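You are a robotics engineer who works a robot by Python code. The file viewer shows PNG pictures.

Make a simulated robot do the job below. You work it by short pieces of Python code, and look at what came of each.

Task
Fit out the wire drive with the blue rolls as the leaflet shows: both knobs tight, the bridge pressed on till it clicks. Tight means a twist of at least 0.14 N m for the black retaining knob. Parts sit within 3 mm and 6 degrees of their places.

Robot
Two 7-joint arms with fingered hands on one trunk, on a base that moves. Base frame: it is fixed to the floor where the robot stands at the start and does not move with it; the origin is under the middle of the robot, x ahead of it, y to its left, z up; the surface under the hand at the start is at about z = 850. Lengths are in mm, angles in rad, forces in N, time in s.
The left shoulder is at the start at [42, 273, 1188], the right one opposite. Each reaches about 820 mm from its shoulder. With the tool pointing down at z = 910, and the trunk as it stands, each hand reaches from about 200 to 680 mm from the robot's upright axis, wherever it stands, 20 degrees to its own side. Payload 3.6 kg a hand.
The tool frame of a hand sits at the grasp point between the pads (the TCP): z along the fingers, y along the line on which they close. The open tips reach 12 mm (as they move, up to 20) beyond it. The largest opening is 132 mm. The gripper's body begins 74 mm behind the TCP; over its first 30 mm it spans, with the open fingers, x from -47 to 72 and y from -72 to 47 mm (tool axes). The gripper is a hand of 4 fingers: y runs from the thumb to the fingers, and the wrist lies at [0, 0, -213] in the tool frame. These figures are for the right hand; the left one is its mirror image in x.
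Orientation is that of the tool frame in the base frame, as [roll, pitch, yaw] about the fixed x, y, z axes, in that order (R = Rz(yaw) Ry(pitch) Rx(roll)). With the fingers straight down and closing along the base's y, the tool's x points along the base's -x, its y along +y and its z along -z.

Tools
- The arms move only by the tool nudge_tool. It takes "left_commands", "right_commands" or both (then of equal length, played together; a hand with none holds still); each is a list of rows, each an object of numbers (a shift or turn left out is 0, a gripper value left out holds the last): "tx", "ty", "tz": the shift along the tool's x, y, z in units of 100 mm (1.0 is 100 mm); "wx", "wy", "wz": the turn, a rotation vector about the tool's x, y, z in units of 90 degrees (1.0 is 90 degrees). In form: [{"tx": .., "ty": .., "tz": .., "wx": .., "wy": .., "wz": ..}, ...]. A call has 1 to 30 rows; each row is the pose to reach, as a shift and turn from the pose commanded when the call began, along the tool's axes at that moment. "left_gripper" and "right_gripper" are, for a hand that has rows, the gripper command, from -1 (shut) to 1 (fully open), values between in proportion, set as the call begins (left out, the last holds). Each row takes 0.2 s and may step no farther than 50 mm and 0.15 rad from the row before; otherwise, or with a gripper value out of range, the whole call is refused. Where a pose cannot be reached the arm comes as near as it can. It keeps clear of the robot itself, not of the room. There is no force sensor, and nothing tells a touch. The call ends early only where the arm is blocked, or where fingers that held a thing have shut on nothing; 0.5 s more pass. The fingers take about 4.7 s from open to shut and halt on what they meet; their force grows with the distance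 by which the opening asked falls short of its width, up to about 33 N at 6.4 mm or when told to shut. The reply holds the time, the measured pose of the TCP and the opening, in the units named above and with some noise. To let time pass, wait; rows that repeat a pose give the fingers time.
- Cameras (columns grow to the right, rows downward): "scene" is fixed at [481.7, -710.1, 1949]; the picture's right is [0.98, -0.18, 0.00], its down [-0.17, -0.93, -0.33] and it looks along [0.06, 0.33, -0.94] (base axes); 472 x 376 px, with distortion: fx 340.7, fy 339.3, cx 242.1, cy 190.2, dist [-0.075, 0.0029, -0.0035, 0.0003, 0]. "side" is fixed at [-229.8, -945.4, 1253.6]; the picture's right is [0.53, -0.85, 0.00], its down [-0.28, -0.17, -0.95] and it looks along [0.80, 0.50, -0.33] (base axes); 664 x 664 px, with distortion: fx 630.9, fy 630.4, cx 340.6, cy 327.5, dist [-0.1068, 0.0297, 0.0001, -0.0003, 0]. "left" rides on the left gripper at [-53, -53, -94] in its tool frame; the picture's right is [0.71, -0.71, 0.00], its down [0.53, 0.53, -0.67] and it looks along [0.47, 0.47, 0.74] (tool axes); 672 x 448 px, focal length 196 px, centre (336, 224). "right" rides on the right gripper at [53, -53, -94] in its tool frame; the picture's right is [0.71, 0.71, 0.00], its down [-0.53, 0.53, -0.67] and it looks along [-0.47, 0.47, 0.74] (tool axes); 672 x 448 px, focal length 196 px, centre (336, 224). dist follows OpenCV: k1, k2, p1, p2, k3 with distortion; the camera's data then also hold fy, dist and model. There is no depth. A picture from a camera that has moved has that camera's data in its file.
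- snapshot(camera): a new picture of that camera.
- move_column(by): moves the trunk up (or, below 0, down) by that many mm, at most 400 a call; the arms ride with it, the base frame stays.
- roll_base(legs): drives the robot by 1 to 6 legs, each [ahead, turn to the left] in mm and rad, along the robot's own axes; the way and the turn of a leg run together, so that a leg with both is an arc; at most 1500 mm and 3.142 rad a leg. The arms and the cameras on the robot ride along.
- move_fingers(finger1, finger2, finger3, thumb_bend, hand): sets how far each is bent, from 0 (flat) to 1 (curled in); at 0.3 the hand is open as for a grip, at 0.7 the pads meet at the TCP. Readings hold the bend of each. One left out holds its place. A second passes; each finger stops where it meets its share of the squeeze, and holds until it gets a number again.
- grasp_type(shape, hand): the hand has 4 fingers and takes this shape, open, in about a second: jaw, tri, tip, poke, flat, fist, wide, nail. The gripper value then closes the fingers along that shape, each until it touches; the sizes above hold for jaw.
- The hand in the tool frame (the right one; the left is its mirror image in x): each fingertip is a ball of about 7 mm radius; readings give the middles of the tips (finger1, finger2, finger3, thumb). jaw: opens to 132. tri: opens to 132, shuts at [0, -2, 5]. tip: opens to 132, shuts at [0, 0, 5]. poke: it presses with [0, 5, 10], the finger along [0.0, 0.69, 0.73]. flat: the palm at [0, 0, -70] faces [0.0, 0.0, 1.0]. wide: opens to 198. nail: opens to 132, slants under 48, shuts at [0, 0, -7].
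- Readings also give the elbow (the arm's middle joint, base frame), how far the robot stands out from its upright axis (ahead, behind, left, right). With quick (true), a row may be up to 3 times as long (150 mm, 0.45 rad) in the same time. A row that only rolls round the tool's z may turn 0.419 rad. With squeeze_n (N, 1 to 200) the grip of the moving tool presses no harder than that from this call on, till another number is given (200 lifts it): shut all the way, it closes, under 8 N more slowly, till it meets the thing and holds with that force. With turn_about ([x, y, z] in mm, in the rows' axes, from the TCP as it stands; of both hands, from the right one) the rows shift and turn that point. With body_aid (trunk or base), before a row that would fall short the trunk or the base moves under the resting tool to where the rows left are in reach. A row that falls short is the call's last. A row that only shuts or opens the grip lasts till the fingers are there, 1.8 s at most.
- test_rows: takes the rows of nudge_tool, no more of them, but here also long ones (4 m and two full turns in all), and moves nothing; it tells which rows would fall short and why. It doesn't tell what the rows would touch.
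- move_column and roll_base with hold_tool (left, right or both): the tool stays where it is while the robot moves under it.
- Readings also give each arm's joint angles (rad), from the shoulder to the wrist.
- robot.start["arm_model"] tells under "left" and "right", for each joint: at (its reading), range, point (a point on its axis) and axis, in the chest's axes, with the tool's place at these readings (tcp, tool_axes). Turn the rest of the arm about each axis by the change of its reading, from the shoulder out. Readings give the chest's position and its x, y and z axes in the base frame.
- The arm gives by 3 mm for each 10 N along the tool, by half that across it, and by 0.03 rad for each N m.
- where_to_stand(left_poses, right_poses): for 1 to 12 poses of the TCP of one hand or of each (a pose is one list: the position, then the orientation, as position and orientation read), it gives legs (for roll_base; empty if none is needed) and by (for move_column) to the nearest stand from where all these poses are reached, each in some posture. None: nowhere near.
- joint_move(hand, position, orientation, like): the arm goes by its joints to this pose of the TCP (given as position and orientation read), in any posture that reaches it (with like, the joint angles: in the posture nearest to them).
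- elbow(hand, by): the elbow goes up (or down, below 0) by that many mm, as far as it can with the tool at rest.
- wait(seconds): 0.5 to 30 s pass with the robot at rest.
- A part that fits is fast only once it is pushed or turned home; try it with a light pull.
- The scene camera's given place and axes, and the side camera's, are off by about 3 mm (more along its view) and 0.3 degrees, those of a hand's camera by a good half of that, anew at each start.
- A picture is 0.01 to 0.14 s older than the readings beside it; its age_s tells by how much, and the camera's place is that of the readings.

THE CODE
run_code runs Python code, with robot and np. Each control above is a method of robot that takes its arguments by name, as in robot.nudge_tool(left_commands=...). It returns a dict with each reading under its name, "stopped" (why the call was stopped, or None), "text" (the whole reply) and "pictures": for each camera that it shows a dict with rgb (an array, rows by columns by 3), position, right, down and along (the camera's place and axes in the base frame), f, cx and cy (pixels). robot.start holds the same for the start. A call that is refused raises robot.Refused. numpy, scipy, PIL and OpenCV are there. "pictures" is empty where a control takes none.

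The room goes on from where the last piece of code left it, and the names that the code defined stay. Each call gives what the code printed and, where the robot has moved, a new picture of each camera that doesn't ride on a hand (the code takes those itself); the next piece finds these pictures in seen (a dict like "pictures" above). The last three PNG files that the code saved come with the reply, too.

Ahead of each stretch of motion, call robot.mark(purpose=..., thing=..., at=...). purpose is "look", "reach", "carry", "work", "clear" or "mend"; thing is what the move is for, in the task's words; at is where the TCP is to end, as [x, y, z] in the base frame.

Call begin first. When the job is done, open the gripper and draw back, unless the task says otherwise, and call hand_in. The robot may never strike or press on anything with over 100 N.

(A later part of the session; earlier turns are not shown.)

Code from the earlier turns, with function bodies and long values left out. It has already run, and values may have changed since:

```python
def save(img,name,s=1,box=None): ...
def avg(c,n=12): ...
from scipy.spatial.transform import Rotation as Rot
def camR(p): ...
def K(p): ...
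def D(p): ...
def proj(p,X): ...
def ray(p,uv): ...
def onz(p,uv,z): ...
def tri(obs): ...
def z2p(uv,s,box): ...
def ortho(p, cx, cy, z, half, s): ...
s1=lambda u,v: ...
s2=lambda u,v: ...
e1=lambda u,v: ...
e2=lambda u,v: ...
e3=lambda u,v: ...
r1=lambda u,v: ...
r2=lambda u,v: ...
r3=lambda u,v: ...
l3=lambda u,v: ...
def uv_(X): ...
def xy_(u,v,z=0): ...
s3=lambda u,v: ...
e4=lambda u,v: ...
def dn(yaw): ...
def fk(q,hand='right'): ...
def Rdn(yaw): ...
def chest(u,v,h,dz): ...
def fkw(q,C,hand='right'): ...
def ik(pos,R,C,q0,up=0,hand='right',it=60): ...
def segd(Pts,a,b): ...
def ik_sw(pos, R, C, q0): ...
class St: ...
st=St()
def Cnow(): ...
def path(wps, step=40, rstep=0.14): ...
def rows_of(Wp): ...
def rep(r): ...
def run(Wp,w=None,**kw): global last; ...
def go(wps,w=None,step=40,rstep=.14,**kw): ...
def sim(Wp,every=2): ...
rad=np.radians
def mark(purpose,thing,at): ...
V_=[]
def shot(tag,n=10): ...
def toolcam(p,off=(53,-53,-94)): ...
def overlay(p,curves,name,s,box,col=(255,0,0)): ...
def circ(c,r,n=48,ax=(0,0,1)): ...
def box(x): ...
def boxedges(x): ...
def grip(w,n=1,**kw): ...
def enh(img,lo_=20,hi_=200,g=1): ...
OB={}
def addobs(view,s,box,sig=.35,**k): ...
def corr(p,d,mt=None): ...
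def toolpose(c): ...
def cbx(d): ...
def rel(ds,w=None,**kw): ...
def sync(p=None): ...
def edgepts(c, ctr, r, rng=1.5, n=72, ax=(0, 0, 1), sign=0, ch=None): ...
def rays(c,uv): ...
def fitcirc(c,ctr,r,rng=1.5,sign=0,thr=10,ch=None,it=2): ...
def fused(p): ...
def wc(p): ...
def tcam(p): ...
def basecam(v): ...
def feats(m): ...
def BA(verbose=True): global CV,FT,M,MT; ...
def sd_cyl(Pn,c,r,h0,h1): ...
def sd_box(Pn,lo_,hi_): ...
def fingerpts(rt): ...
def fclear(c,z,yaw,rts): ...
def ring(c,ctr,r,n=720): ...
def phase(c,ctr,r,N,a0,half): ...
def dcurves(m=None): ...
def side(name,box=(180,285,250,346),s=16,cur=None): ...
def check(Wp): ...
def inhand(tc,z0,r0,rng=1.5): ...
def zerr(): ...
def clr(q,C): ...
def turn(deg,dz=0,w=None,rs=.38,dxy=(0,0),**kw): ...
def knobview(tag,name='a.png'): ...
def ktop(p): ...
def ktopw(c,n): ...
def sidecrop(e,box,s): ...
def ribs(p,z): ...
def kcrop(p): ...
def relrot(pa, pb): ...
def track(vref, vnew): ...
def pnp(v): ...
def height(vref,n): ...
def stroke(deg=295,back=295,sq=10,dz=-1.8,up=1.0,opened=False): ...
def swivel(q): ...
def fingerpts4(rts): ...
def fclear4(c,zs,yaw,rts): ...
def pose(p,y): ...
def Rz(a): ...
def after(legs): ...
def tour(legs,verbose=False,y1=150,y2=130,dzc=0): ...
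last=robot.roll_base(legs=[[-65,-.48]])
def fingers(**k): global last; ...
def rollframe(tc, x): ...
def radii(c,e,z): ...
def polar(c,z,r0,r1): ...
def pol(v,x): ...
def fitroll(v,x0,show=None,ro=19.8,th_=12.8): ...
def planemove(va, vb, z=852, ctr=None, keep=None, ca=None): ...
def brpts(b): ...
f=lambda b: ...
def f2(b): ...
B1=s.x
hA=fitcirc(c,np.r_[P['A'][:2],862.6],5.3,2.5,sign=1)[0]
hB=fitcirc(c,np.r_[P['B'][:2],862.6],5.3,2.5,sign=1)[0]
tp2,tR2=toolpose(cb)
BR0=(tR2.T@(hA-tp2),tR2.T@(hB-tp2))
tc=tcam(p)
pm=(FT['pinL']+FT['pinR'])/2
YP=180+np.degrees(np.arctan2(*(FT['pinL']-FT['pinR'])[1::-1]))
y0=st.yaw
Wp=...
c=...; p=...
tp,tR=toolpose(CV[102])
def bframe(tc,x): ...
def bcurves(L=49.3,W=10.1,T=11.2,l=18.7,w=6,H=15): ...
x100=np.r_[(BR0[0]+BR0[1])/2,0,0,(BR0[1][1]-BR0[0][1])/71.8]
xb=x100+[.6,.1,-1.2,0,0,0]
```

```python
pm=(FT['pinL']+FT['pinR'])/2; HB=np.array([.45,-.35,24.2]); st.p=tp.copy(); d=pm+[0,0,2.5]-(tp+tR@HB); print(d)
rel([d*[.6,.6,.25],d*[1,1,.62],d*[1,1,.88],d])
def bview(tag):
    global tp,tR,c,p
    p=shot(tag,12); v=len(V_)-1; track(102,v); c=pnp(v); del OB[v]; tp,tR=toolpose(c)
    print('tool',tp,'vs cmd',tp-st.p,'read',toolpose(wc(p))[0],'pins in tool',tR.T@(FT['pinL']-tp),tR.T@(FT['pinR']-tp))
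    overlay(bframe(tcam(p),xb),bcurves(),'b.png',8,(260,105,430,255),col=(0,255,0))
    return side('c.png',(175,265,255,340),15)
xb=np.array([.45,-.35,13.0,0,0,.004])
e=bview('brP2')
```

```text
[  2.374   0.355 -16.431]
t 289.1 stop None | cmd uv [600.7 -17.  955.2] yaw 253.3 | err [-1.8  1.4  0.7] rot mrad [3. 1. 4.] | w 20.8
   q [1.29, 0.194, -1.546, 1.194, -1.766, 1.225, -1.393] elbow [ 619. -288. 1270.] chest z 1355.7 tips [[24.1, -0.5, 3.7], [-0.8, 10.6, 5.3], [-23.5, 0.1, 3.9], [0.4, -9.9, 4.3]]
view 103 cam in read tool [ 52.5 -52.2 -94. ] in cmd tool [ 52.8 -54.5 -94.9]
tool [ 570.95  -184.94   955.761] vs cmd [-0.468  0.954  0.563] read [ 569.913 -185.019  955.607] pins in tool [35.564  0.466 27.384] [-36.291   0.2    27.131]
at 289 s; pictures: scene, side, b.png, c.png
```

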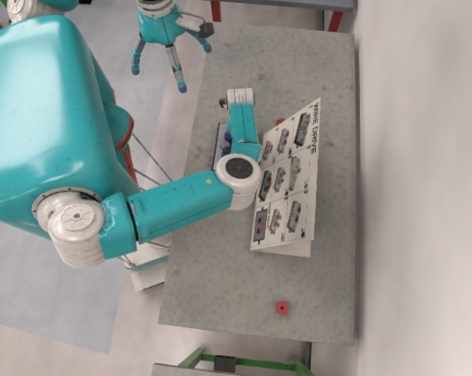

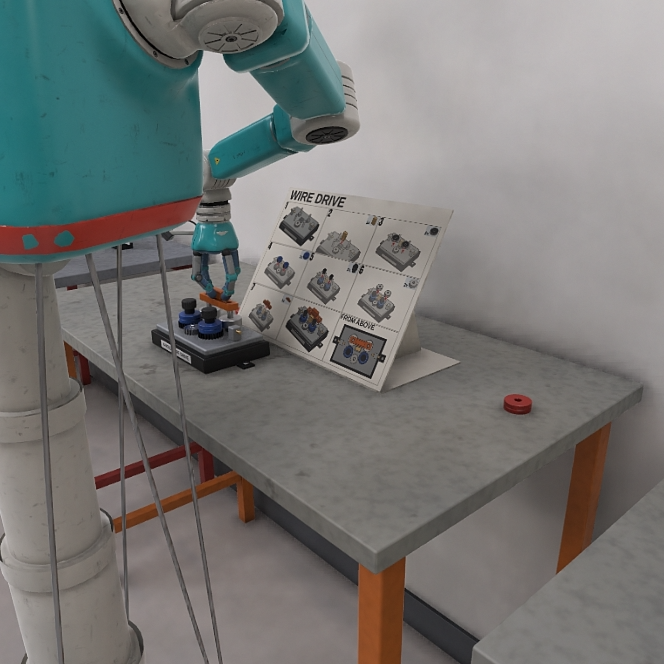

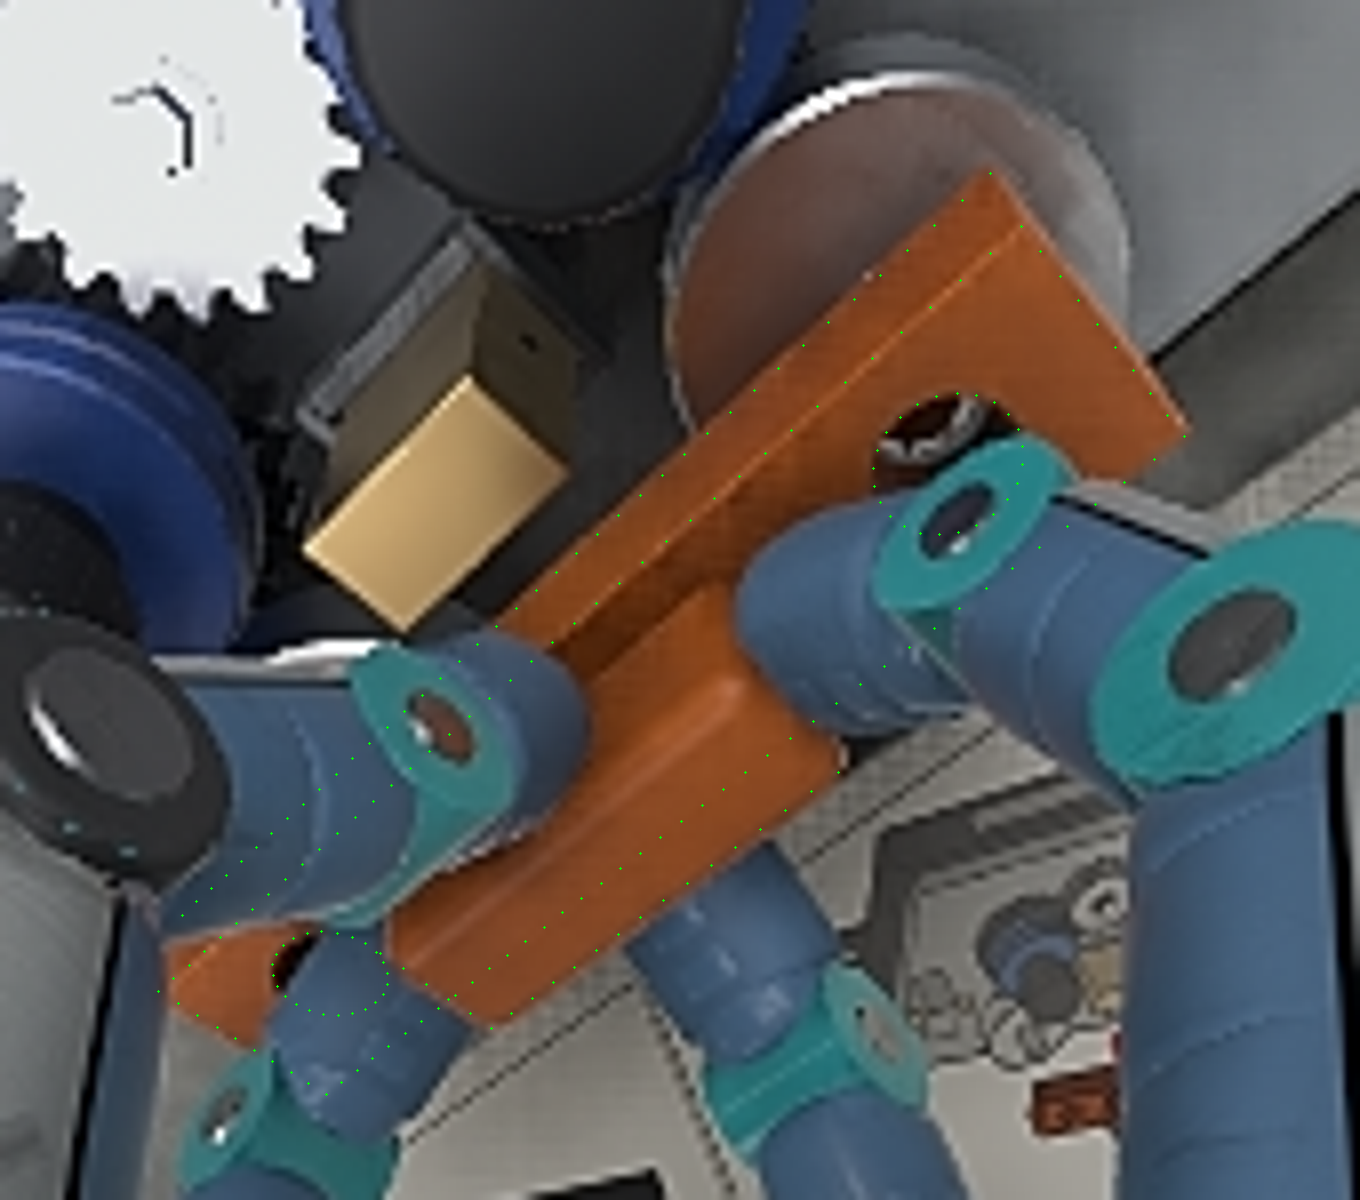

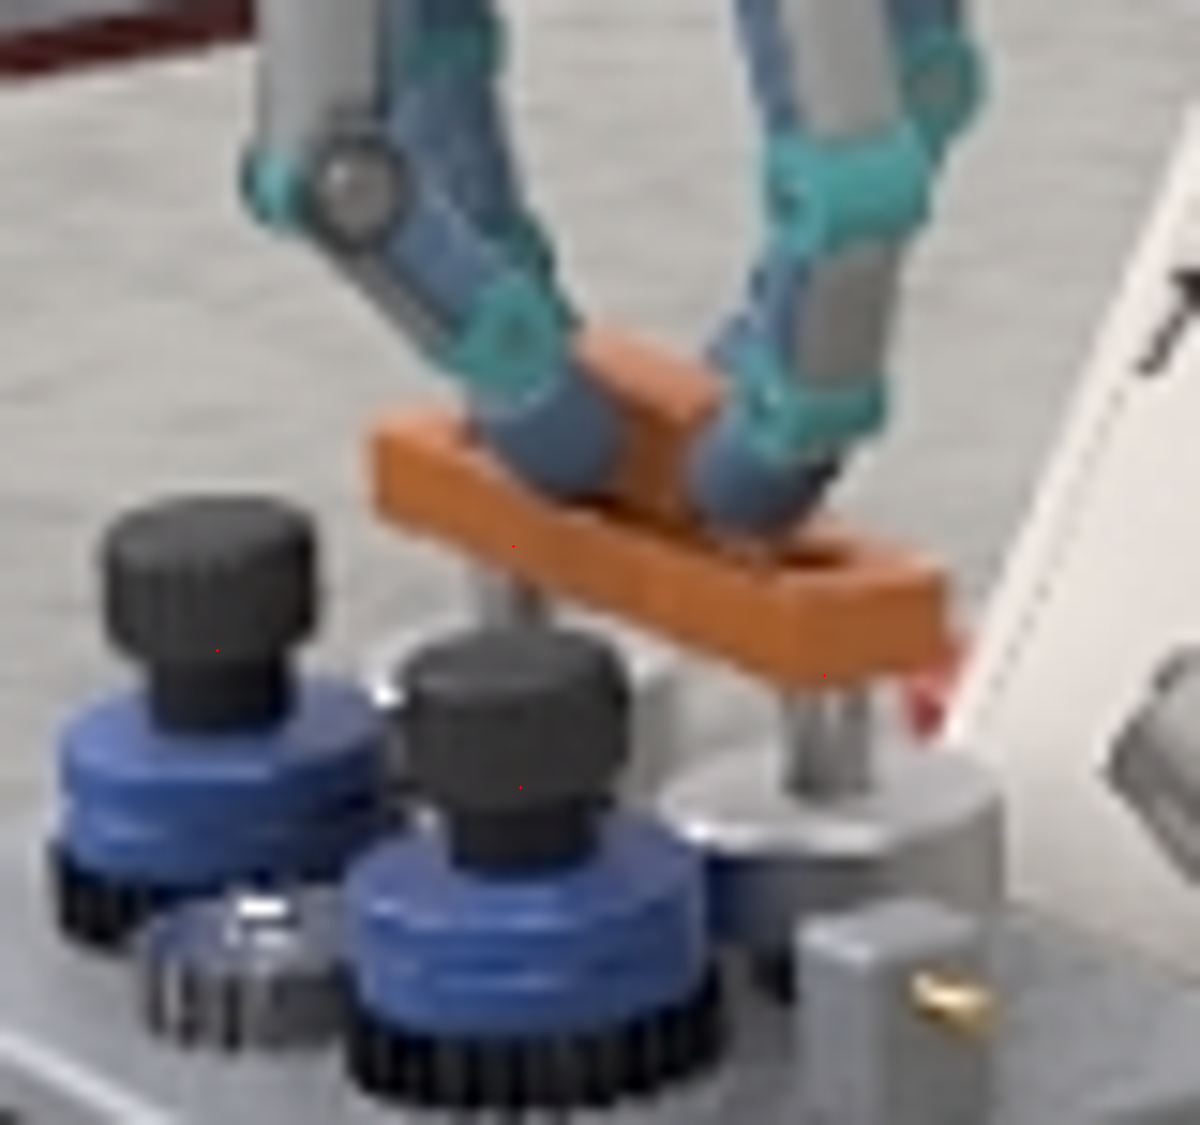

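```python
st.p=tp.copy(); d=pm+[0,0,-5.5]-(tp+tR@HB); print(d)
rel([d*[1,1,.15],d*[1,1,.4],d*[1,1,.7],d])
e=bview('brP3')
```

```text
[ 0.419 -0.961 -8.562]
t 290.4 stop None | cmd uv [600.6 -17.  947.2] yaw 253.3 | err [ 0.4  0.1 -0.9] rot mrad [3. 1. 2.] | w 20.0
   q [1.278, 0.182, -1.553, 1.168, -1.772, 1.213, -1.403] elbow [ 615. -288. 1270.] chest z 1355.7 tips [[24.1, -0.5, 3.7], [-0.8, 10.6, 5.3], [-23.5, 0.1, 3.9], [0.4, -11.0, 4.3]]
view 104 cam in read tool [ 53.8 -53.7 -93.9] in cmd tool [ 53.7 -53.3 -93.2]
tool [ 571.33  -185.471  946.908] vs cmd [-0.039  0.43  -0.29 ] read [ 571.631 -185.472  945.981] pins in tool [36.016 -0.1   18.497] [-35.839  -0.303  18.32 ]
at 290 s; pictures: scene, side, b.png, c.png
```

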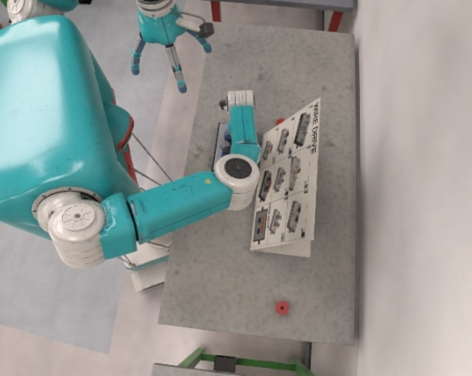

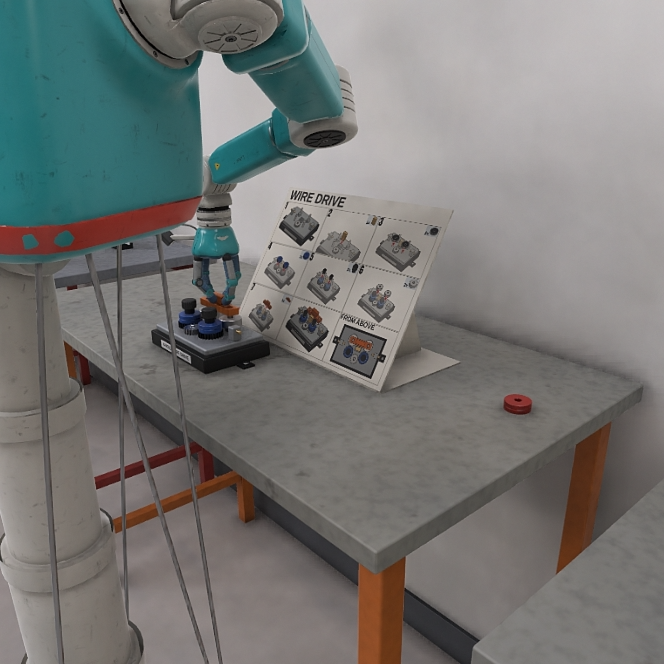

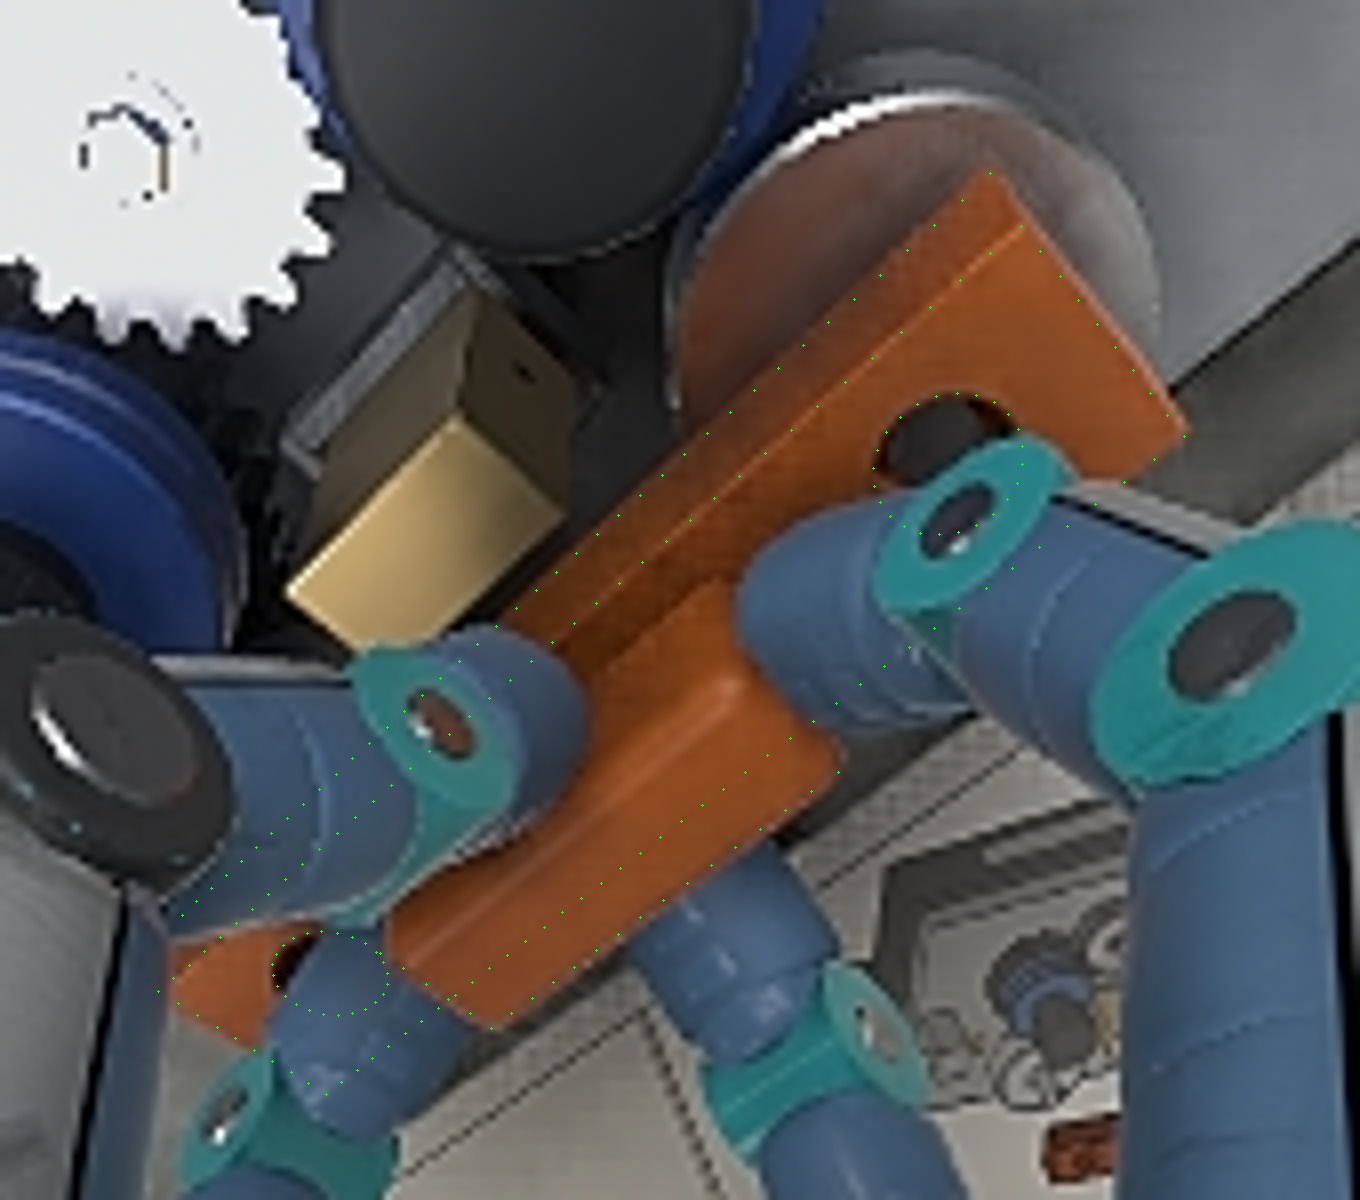

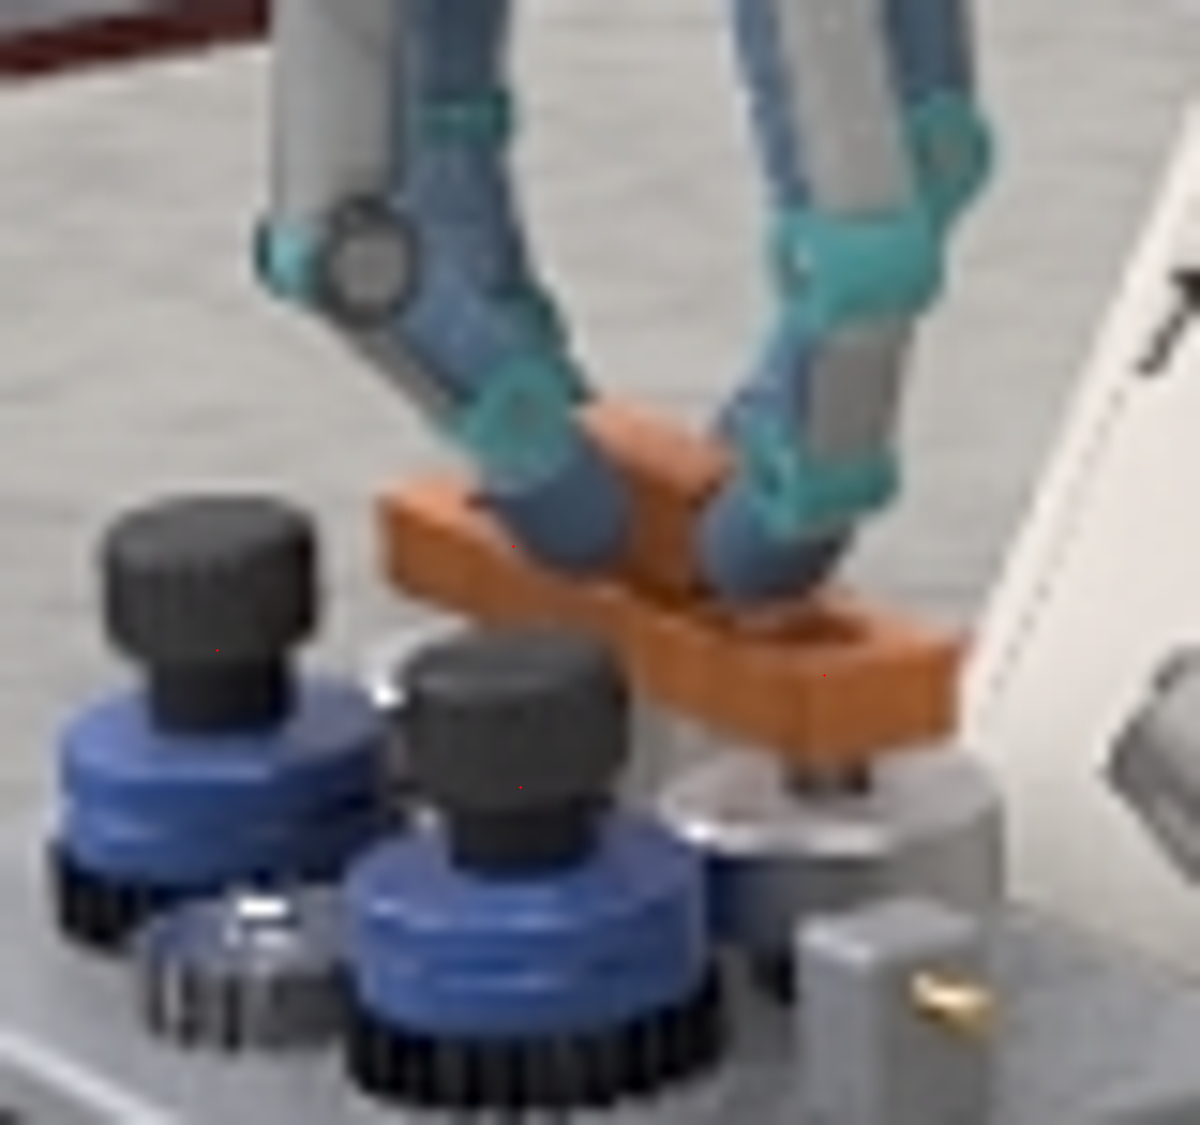

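```python
st.p=tp.copy(); mark('work','bridge',np.r_[pm[:2],937.5])
rel([(0,0,-2),(0,0,-5),(0,0,-8),(0,0,-10),(0,0,-12),(0,0,-13)])
e4=bview('brP4')
```

```text
t 292.1 stop None | cmd uv [600.5 -16.6 933.9] yaw 253.3 | err [ 0.4 -0.8  5.3] rot mrad [5. 0. 4.] | w 20.3
   q [1.265, 0.168, -1.56, 1.141, -1.777, 1.201, -1.417] elbow [ 613. -283. 1262.] chest z 1355.7 tips [[24.1, -0.5, 3.7], [0.2, 8.9, 5.0], [-23.5, 0.1, 3.9], [0.4, -11.0, 4.3]]
view 105 cam in read tool [ 54.3 -55.5 -93.9] in cmd tool [ 52.9 -55.  -99.6]
tool [ 570.993 -185.76   939.76 ] vs cmd [-0.337 -0.29   5.852] read [ 570.785 -185.531  938.977] pins in tool [36.388  0.174 11.41 ] [-35.467  -0.177  11.112]
at 292 s; pictures: scene, side, b.png, c.png
```

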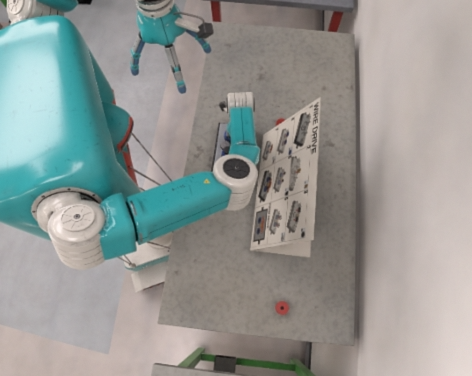

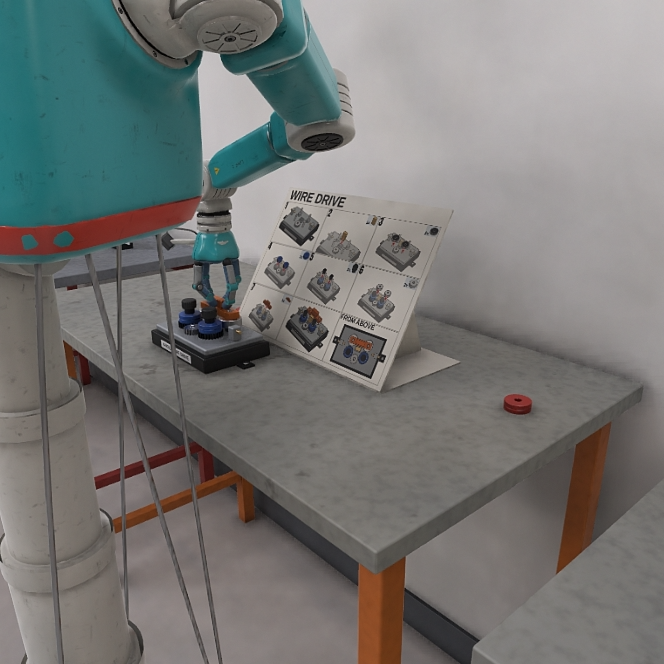

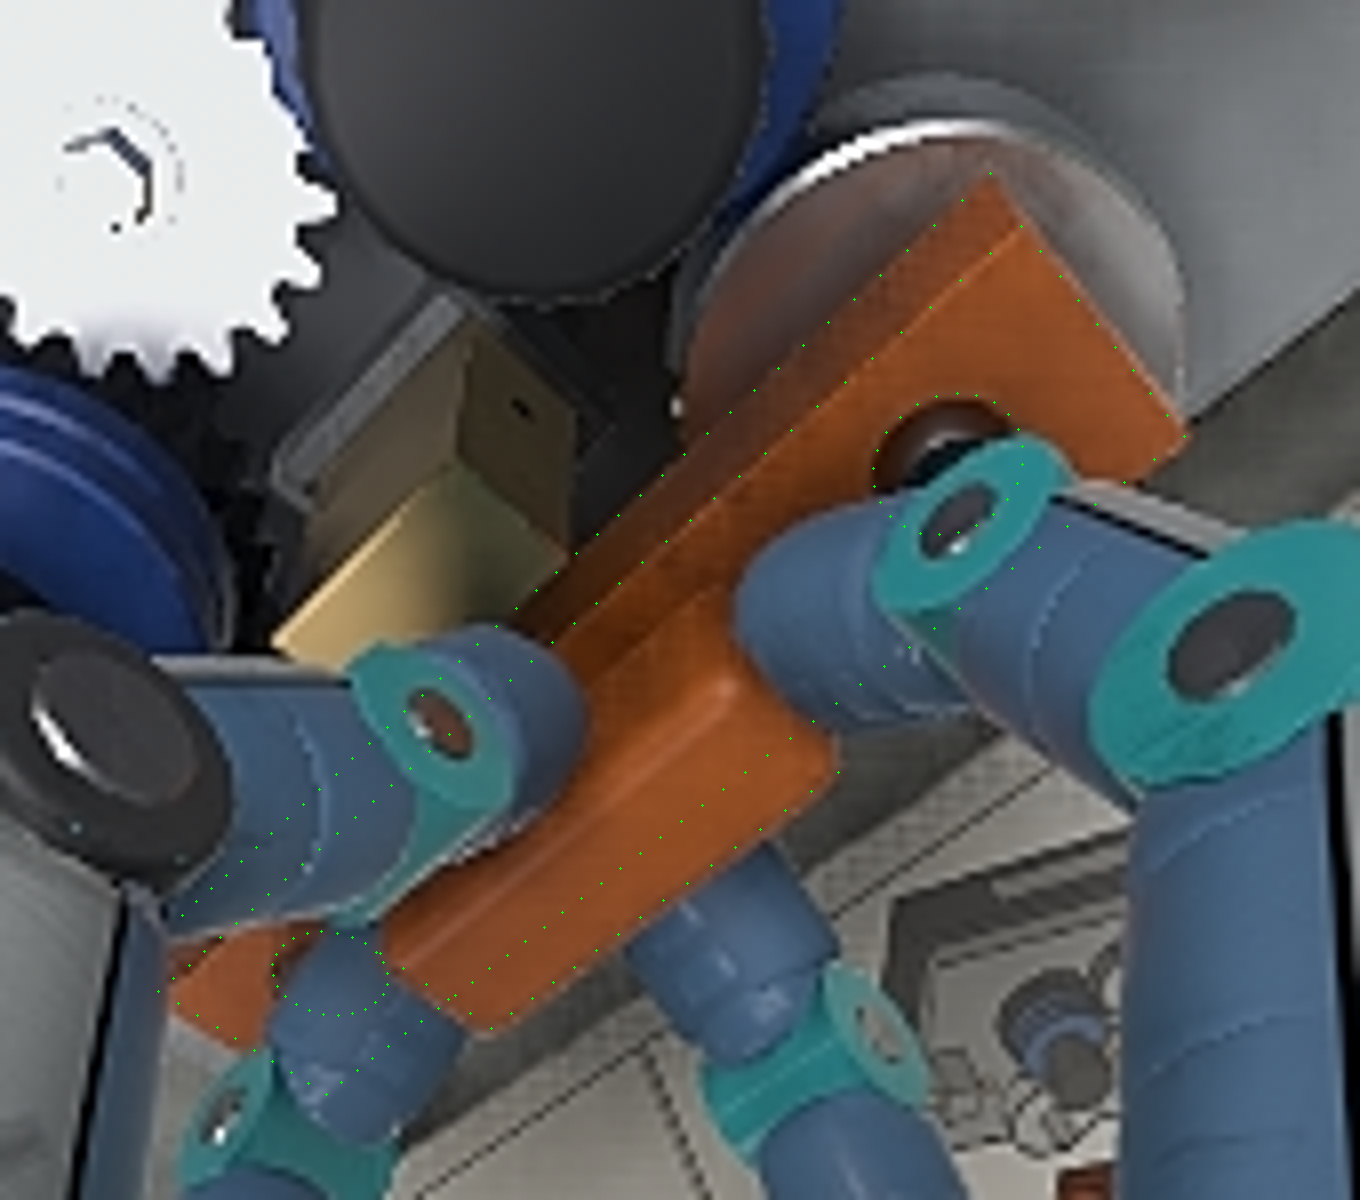

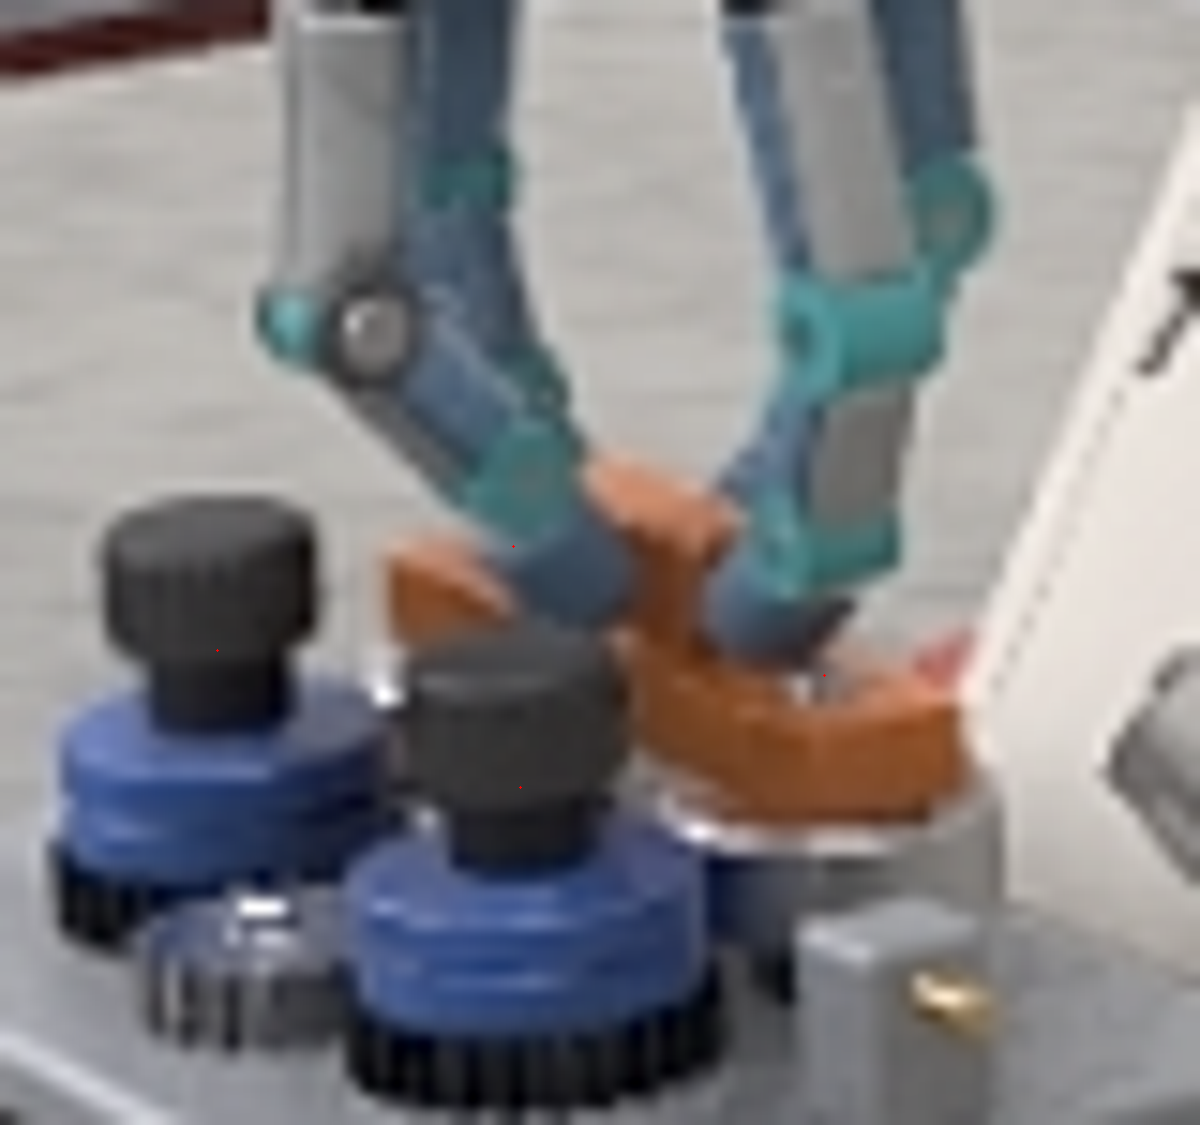

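```python
rel([(0,0,-1.5),(0,0,-3),(0,0,-4.2),(0,0,-5)])
e5=bview('brP5'); print(last['text'][:200])
```

```text
t 293.2 stop None | cmd uv [600.5 -16.6 928.9] yaw 253.3 | err [ 0.4 -0.7  9.8] rot mrad [ 1. -3.  6.] | w 20.5
   q [1.264, 0.164, -1.562, 1.134, -1.778, 1.199, -1.417] elbow [ 610. -287. 1263.] chest z 1355.9 tips [[24.1, -0.5, 3.7], [-0.1, 10.1, 4.4], [-23.5, 0.1, 3.9], [0.4, -11.0, 4.3]]
view 106 cam in read tool [ 53.3 -53.9 -94. ] in cmd tool [  52.2  -53.9 -103.8]
tool [ 571.135 -185.685  939.2  ] vs cmd [-0.194 -0.214 10.291] read [ 571.388 -186.037  938.424] pins in tool [36.285  0.077 10.826] [-35.57   -0.361  10.574]
time_s: 293.2
left_position: [428.1, -231.2, 1418.0]
left_orientation: [-3.141, 0.002, -2.965]
left_width: 131.8
left_shape: jaw
left_bend: [0.3, 0.3, 0.3, 0.3]
left_fingertips: [[-73.3, 0.4, 4.6], [0
at 293 s; pictures: scene, side, b.png, c.png
```

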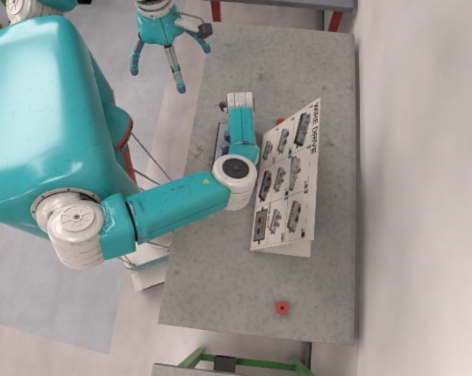

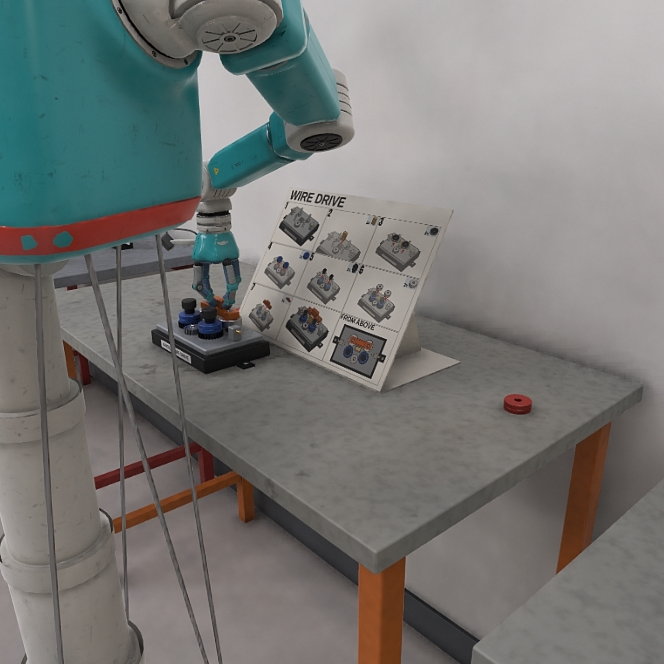

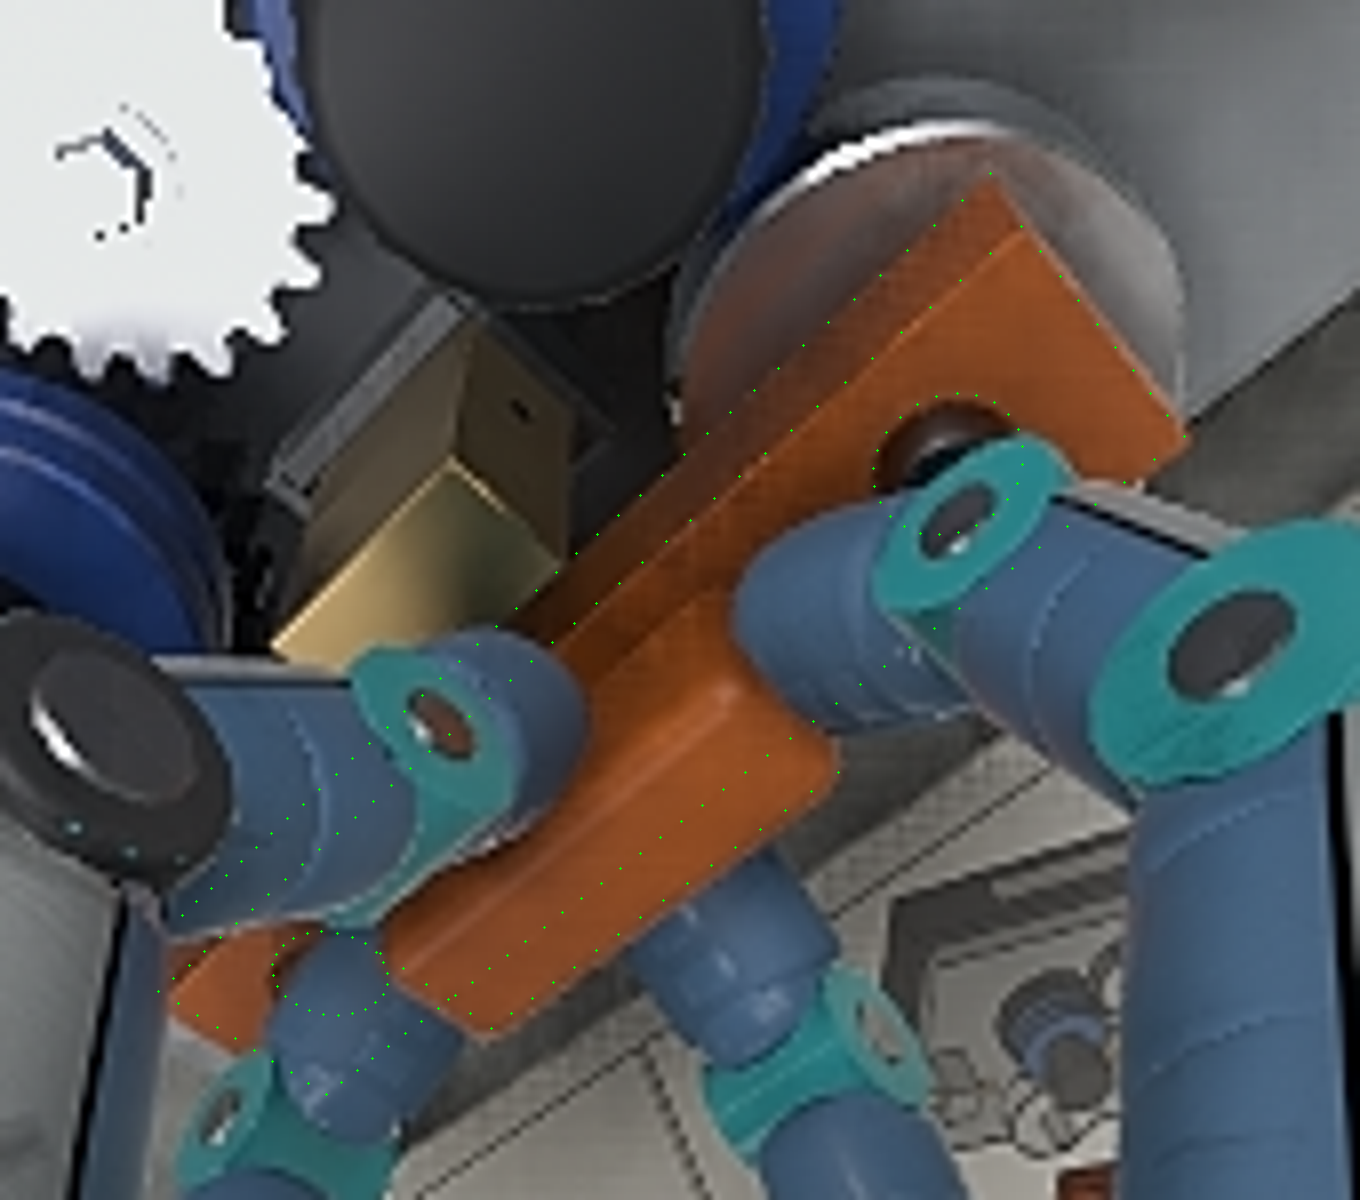

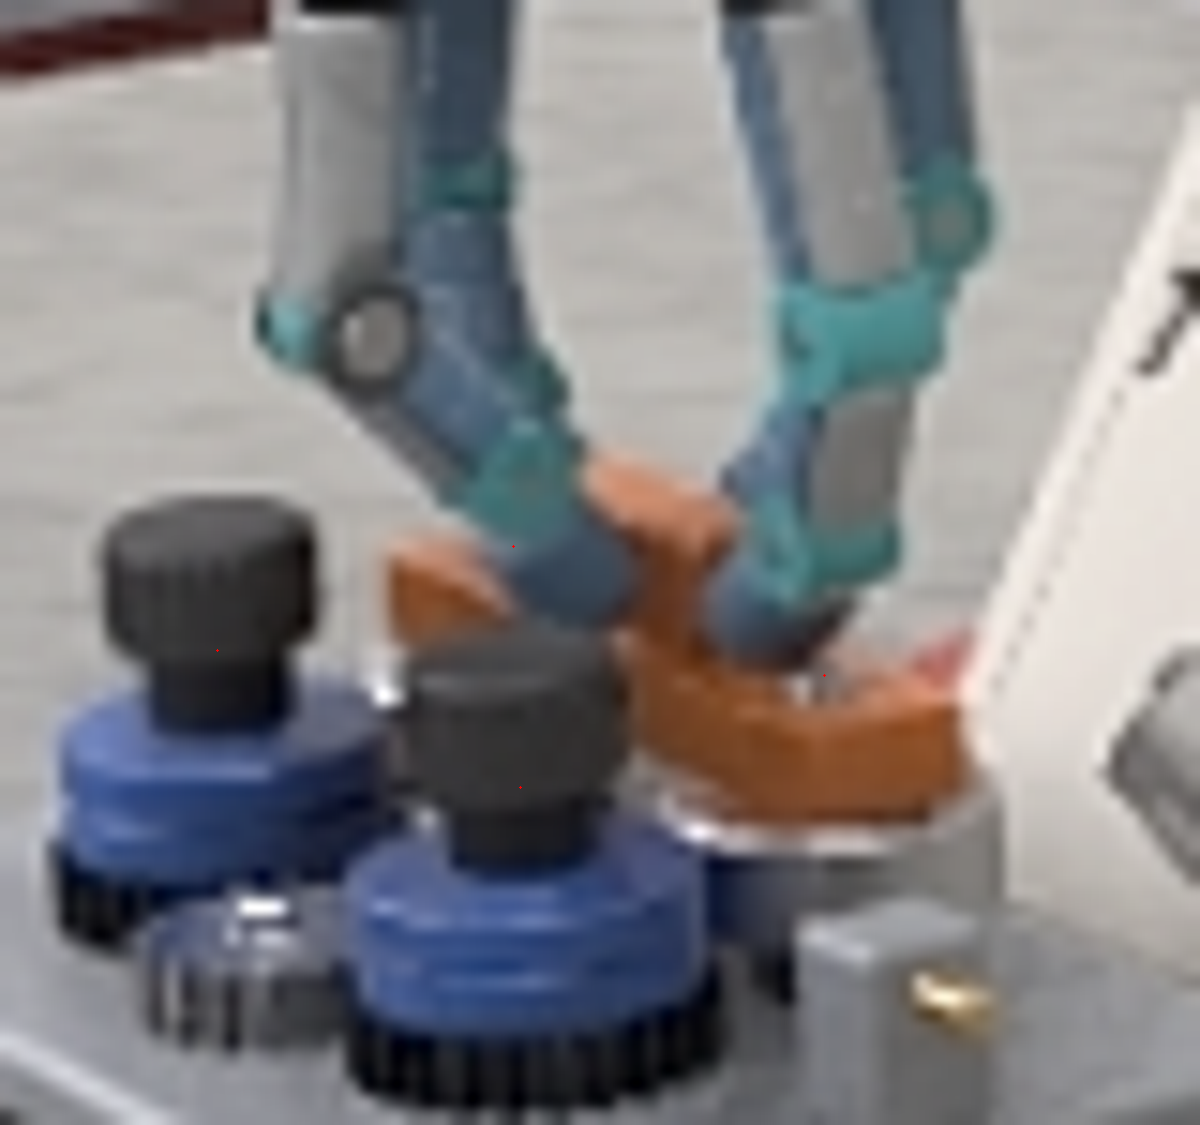

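```python
for v in (98,):
    t_,R_=toolpose(CV[v])
    for n in 'LR':
        for z in (913,914,915,916):
            h_=fitcirc(CV[v],np.r_[FT['pin'+n][:2],z],19.6,1.2); print(n,z,(h_[0]-FT['pin'+n])[:2].round(2),h_[1:])
Rb=Rdn(rad(YP))
def bw(ztop): return [np.asarray(cv)@Rb.T+np.r_[pm[:2],ztop] for cv in bcurves(T=11.7)+[np.linspace([-49.3,-10.1,11.7],[-49.3,10.1,11.7],9)]]
e=avg('side',24); ec=dict(CV['E'],rgb=enh(e['rgb'],0,230,.8))
overlay(ec,bw(927)+[circ(np.r_[FT['pinR'][:2],914],19.8,40),circ(np.r_[FT['shR'][:2],914],19.8,40)],'a.png',30,(205,300,250,335),col=(0,255,0))
ec=dict(CV['E'],rgb=enh(seen['side']['rgb'],0,230,.8))
save(np.abs(e5['rgb'].astype(int)-e4['rgb'].astype(int)).clip(0,63).astype(np.uint8)[280:335,195:250].repeat(16,0).repeat(16,1)*4,'b.png')
```

```text
L 913 [-0.23  0.38] (np.float64(19.9), 72, 0.13)
L 914 [0.14 0.21] (np.float64(19.77), 72, 0.11)
L 915 [0.48 0.02] (np.float64(19.63), 72, 0.12)
L 916 [ 0.83 -0.16] (np.float64(19.49), 72, 0.11)
R 913 [-0.55 -0.02] (np.float64(19.59), 70, 0.12)
R 914 [-0.06  0.25] (np.float64(19.46), 70, 0.11)
R 915 [0.43 0.54] (np.float64(19.33), 70, 0.12)
R 916 [0.92 0.83] (np.float64(19.19), 70, 0.11)
at 293 s; pictures: a.png, b.png
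```

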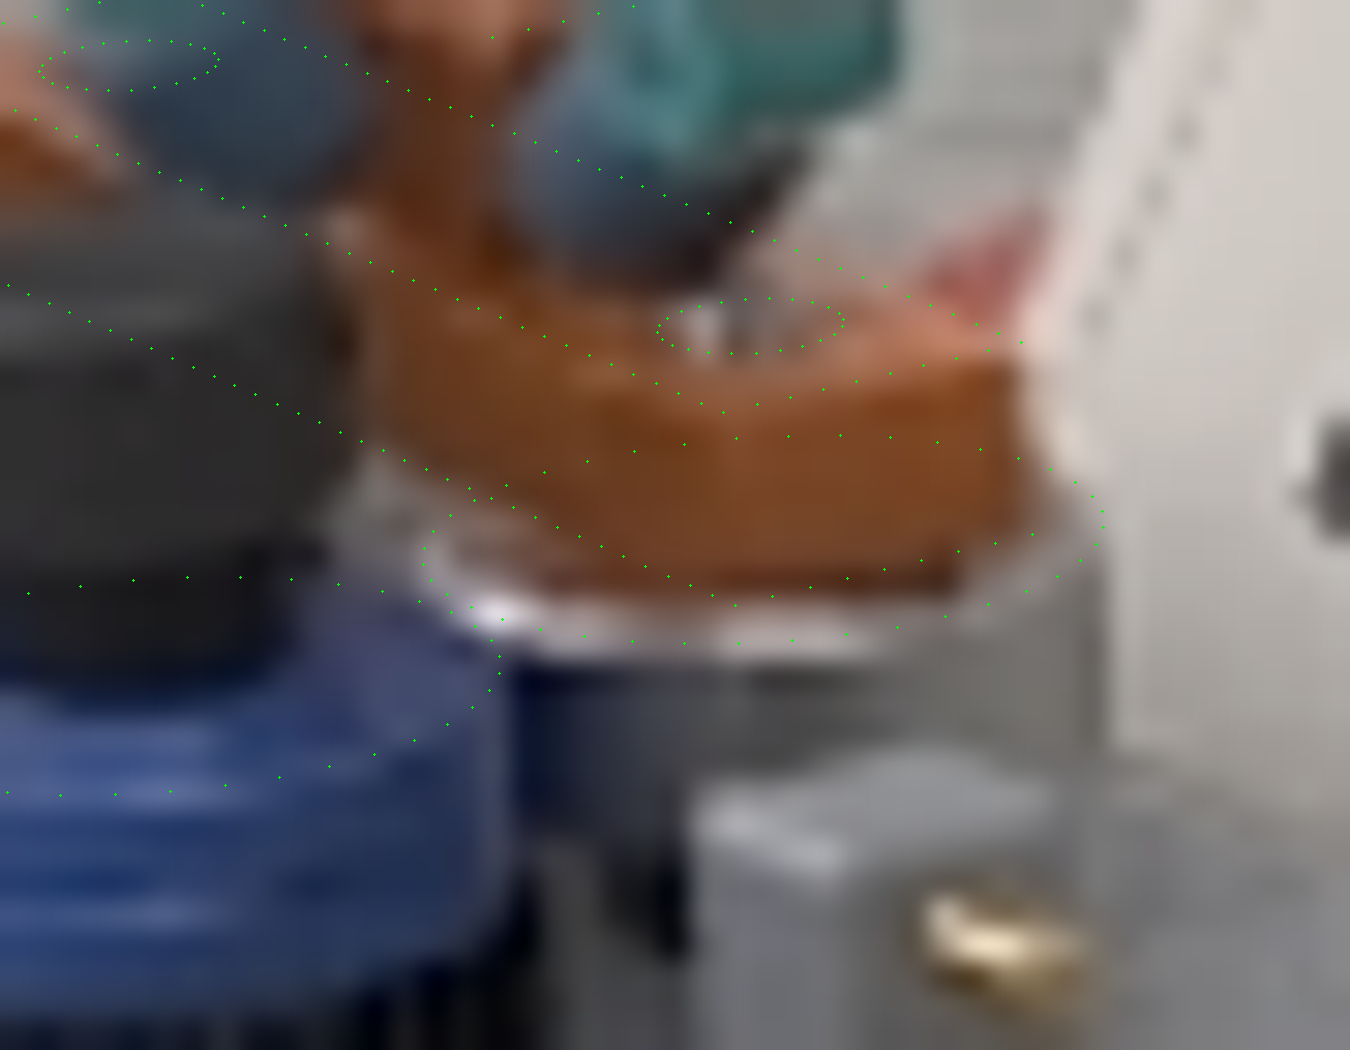

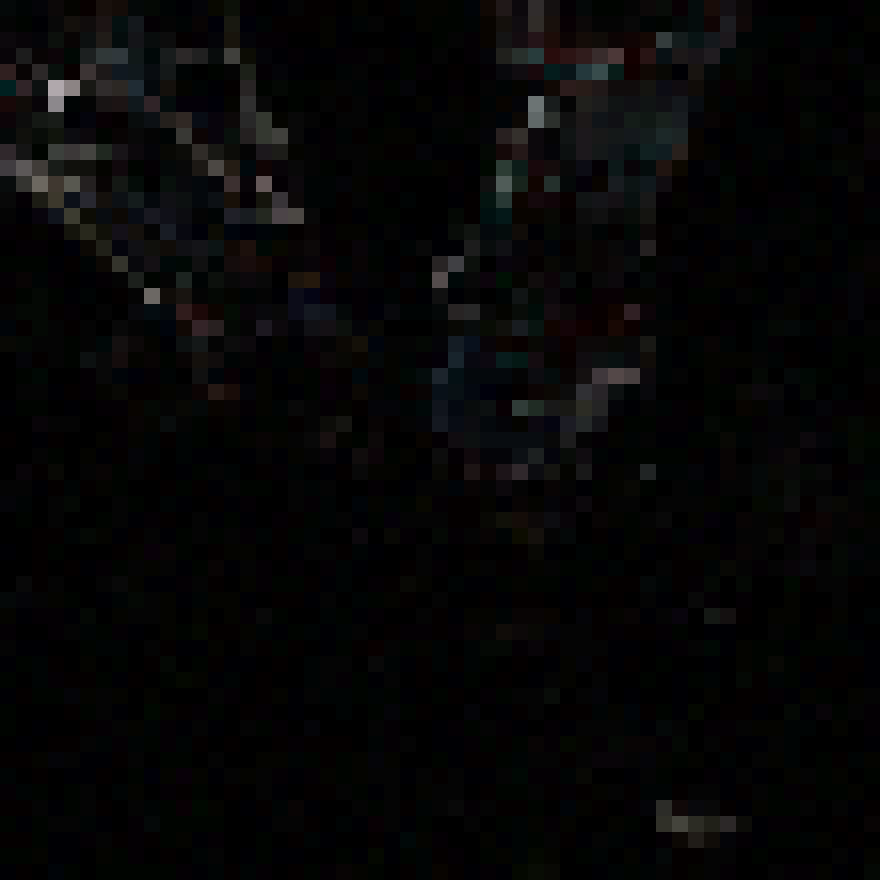

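```python
rel([(0,0,3),(0,0,7),(0,0,10.5),(0,0,12.3),(0,0,13.3)])
e6=bview('brP6')
save(np.abs(e6['rgb'].astype(int)-e5['rgb'].astype(int)).clip(0,63).astype(np.uint8)[280:335,195:250].repeat(16,0).repeat(16,1)*4,'a.png')
```

```text
t 294.5 stop None | cmd uv [600.5 -16.6 942.2] yaw 253.3 | err [-1.6 -1.  -3.1] rot mrad [3. 3. 5.] | w 20.4
   q [1.267, 0.173, -1.562, 1.152, -1.775, 1.203, -1.41] elbow [ 615. -287. 1265.] chest z 1355.8 tips [[24.1, -0.5, 3.7], [-0.8, 9.7, 5.3], [-23.5, 0.1, 3.9], [0.4, -11.0, 4.3]]
view 107 cam in read tool [ 54.8 -52.5 -95.1] in cmd tool [ 52.9 -53.7 -92.3]
tool [ 570.954 -185.893  940.395] vs cmd [-0.376 -0.423 -1.814] read [ 570.27  -185.896  939.41 ] pins in tool [36.552  0.216 11.959] [-35.303  -0.148  11.831]
at 295 s; pictures: scene, side, b.png, c.png, a.png
```

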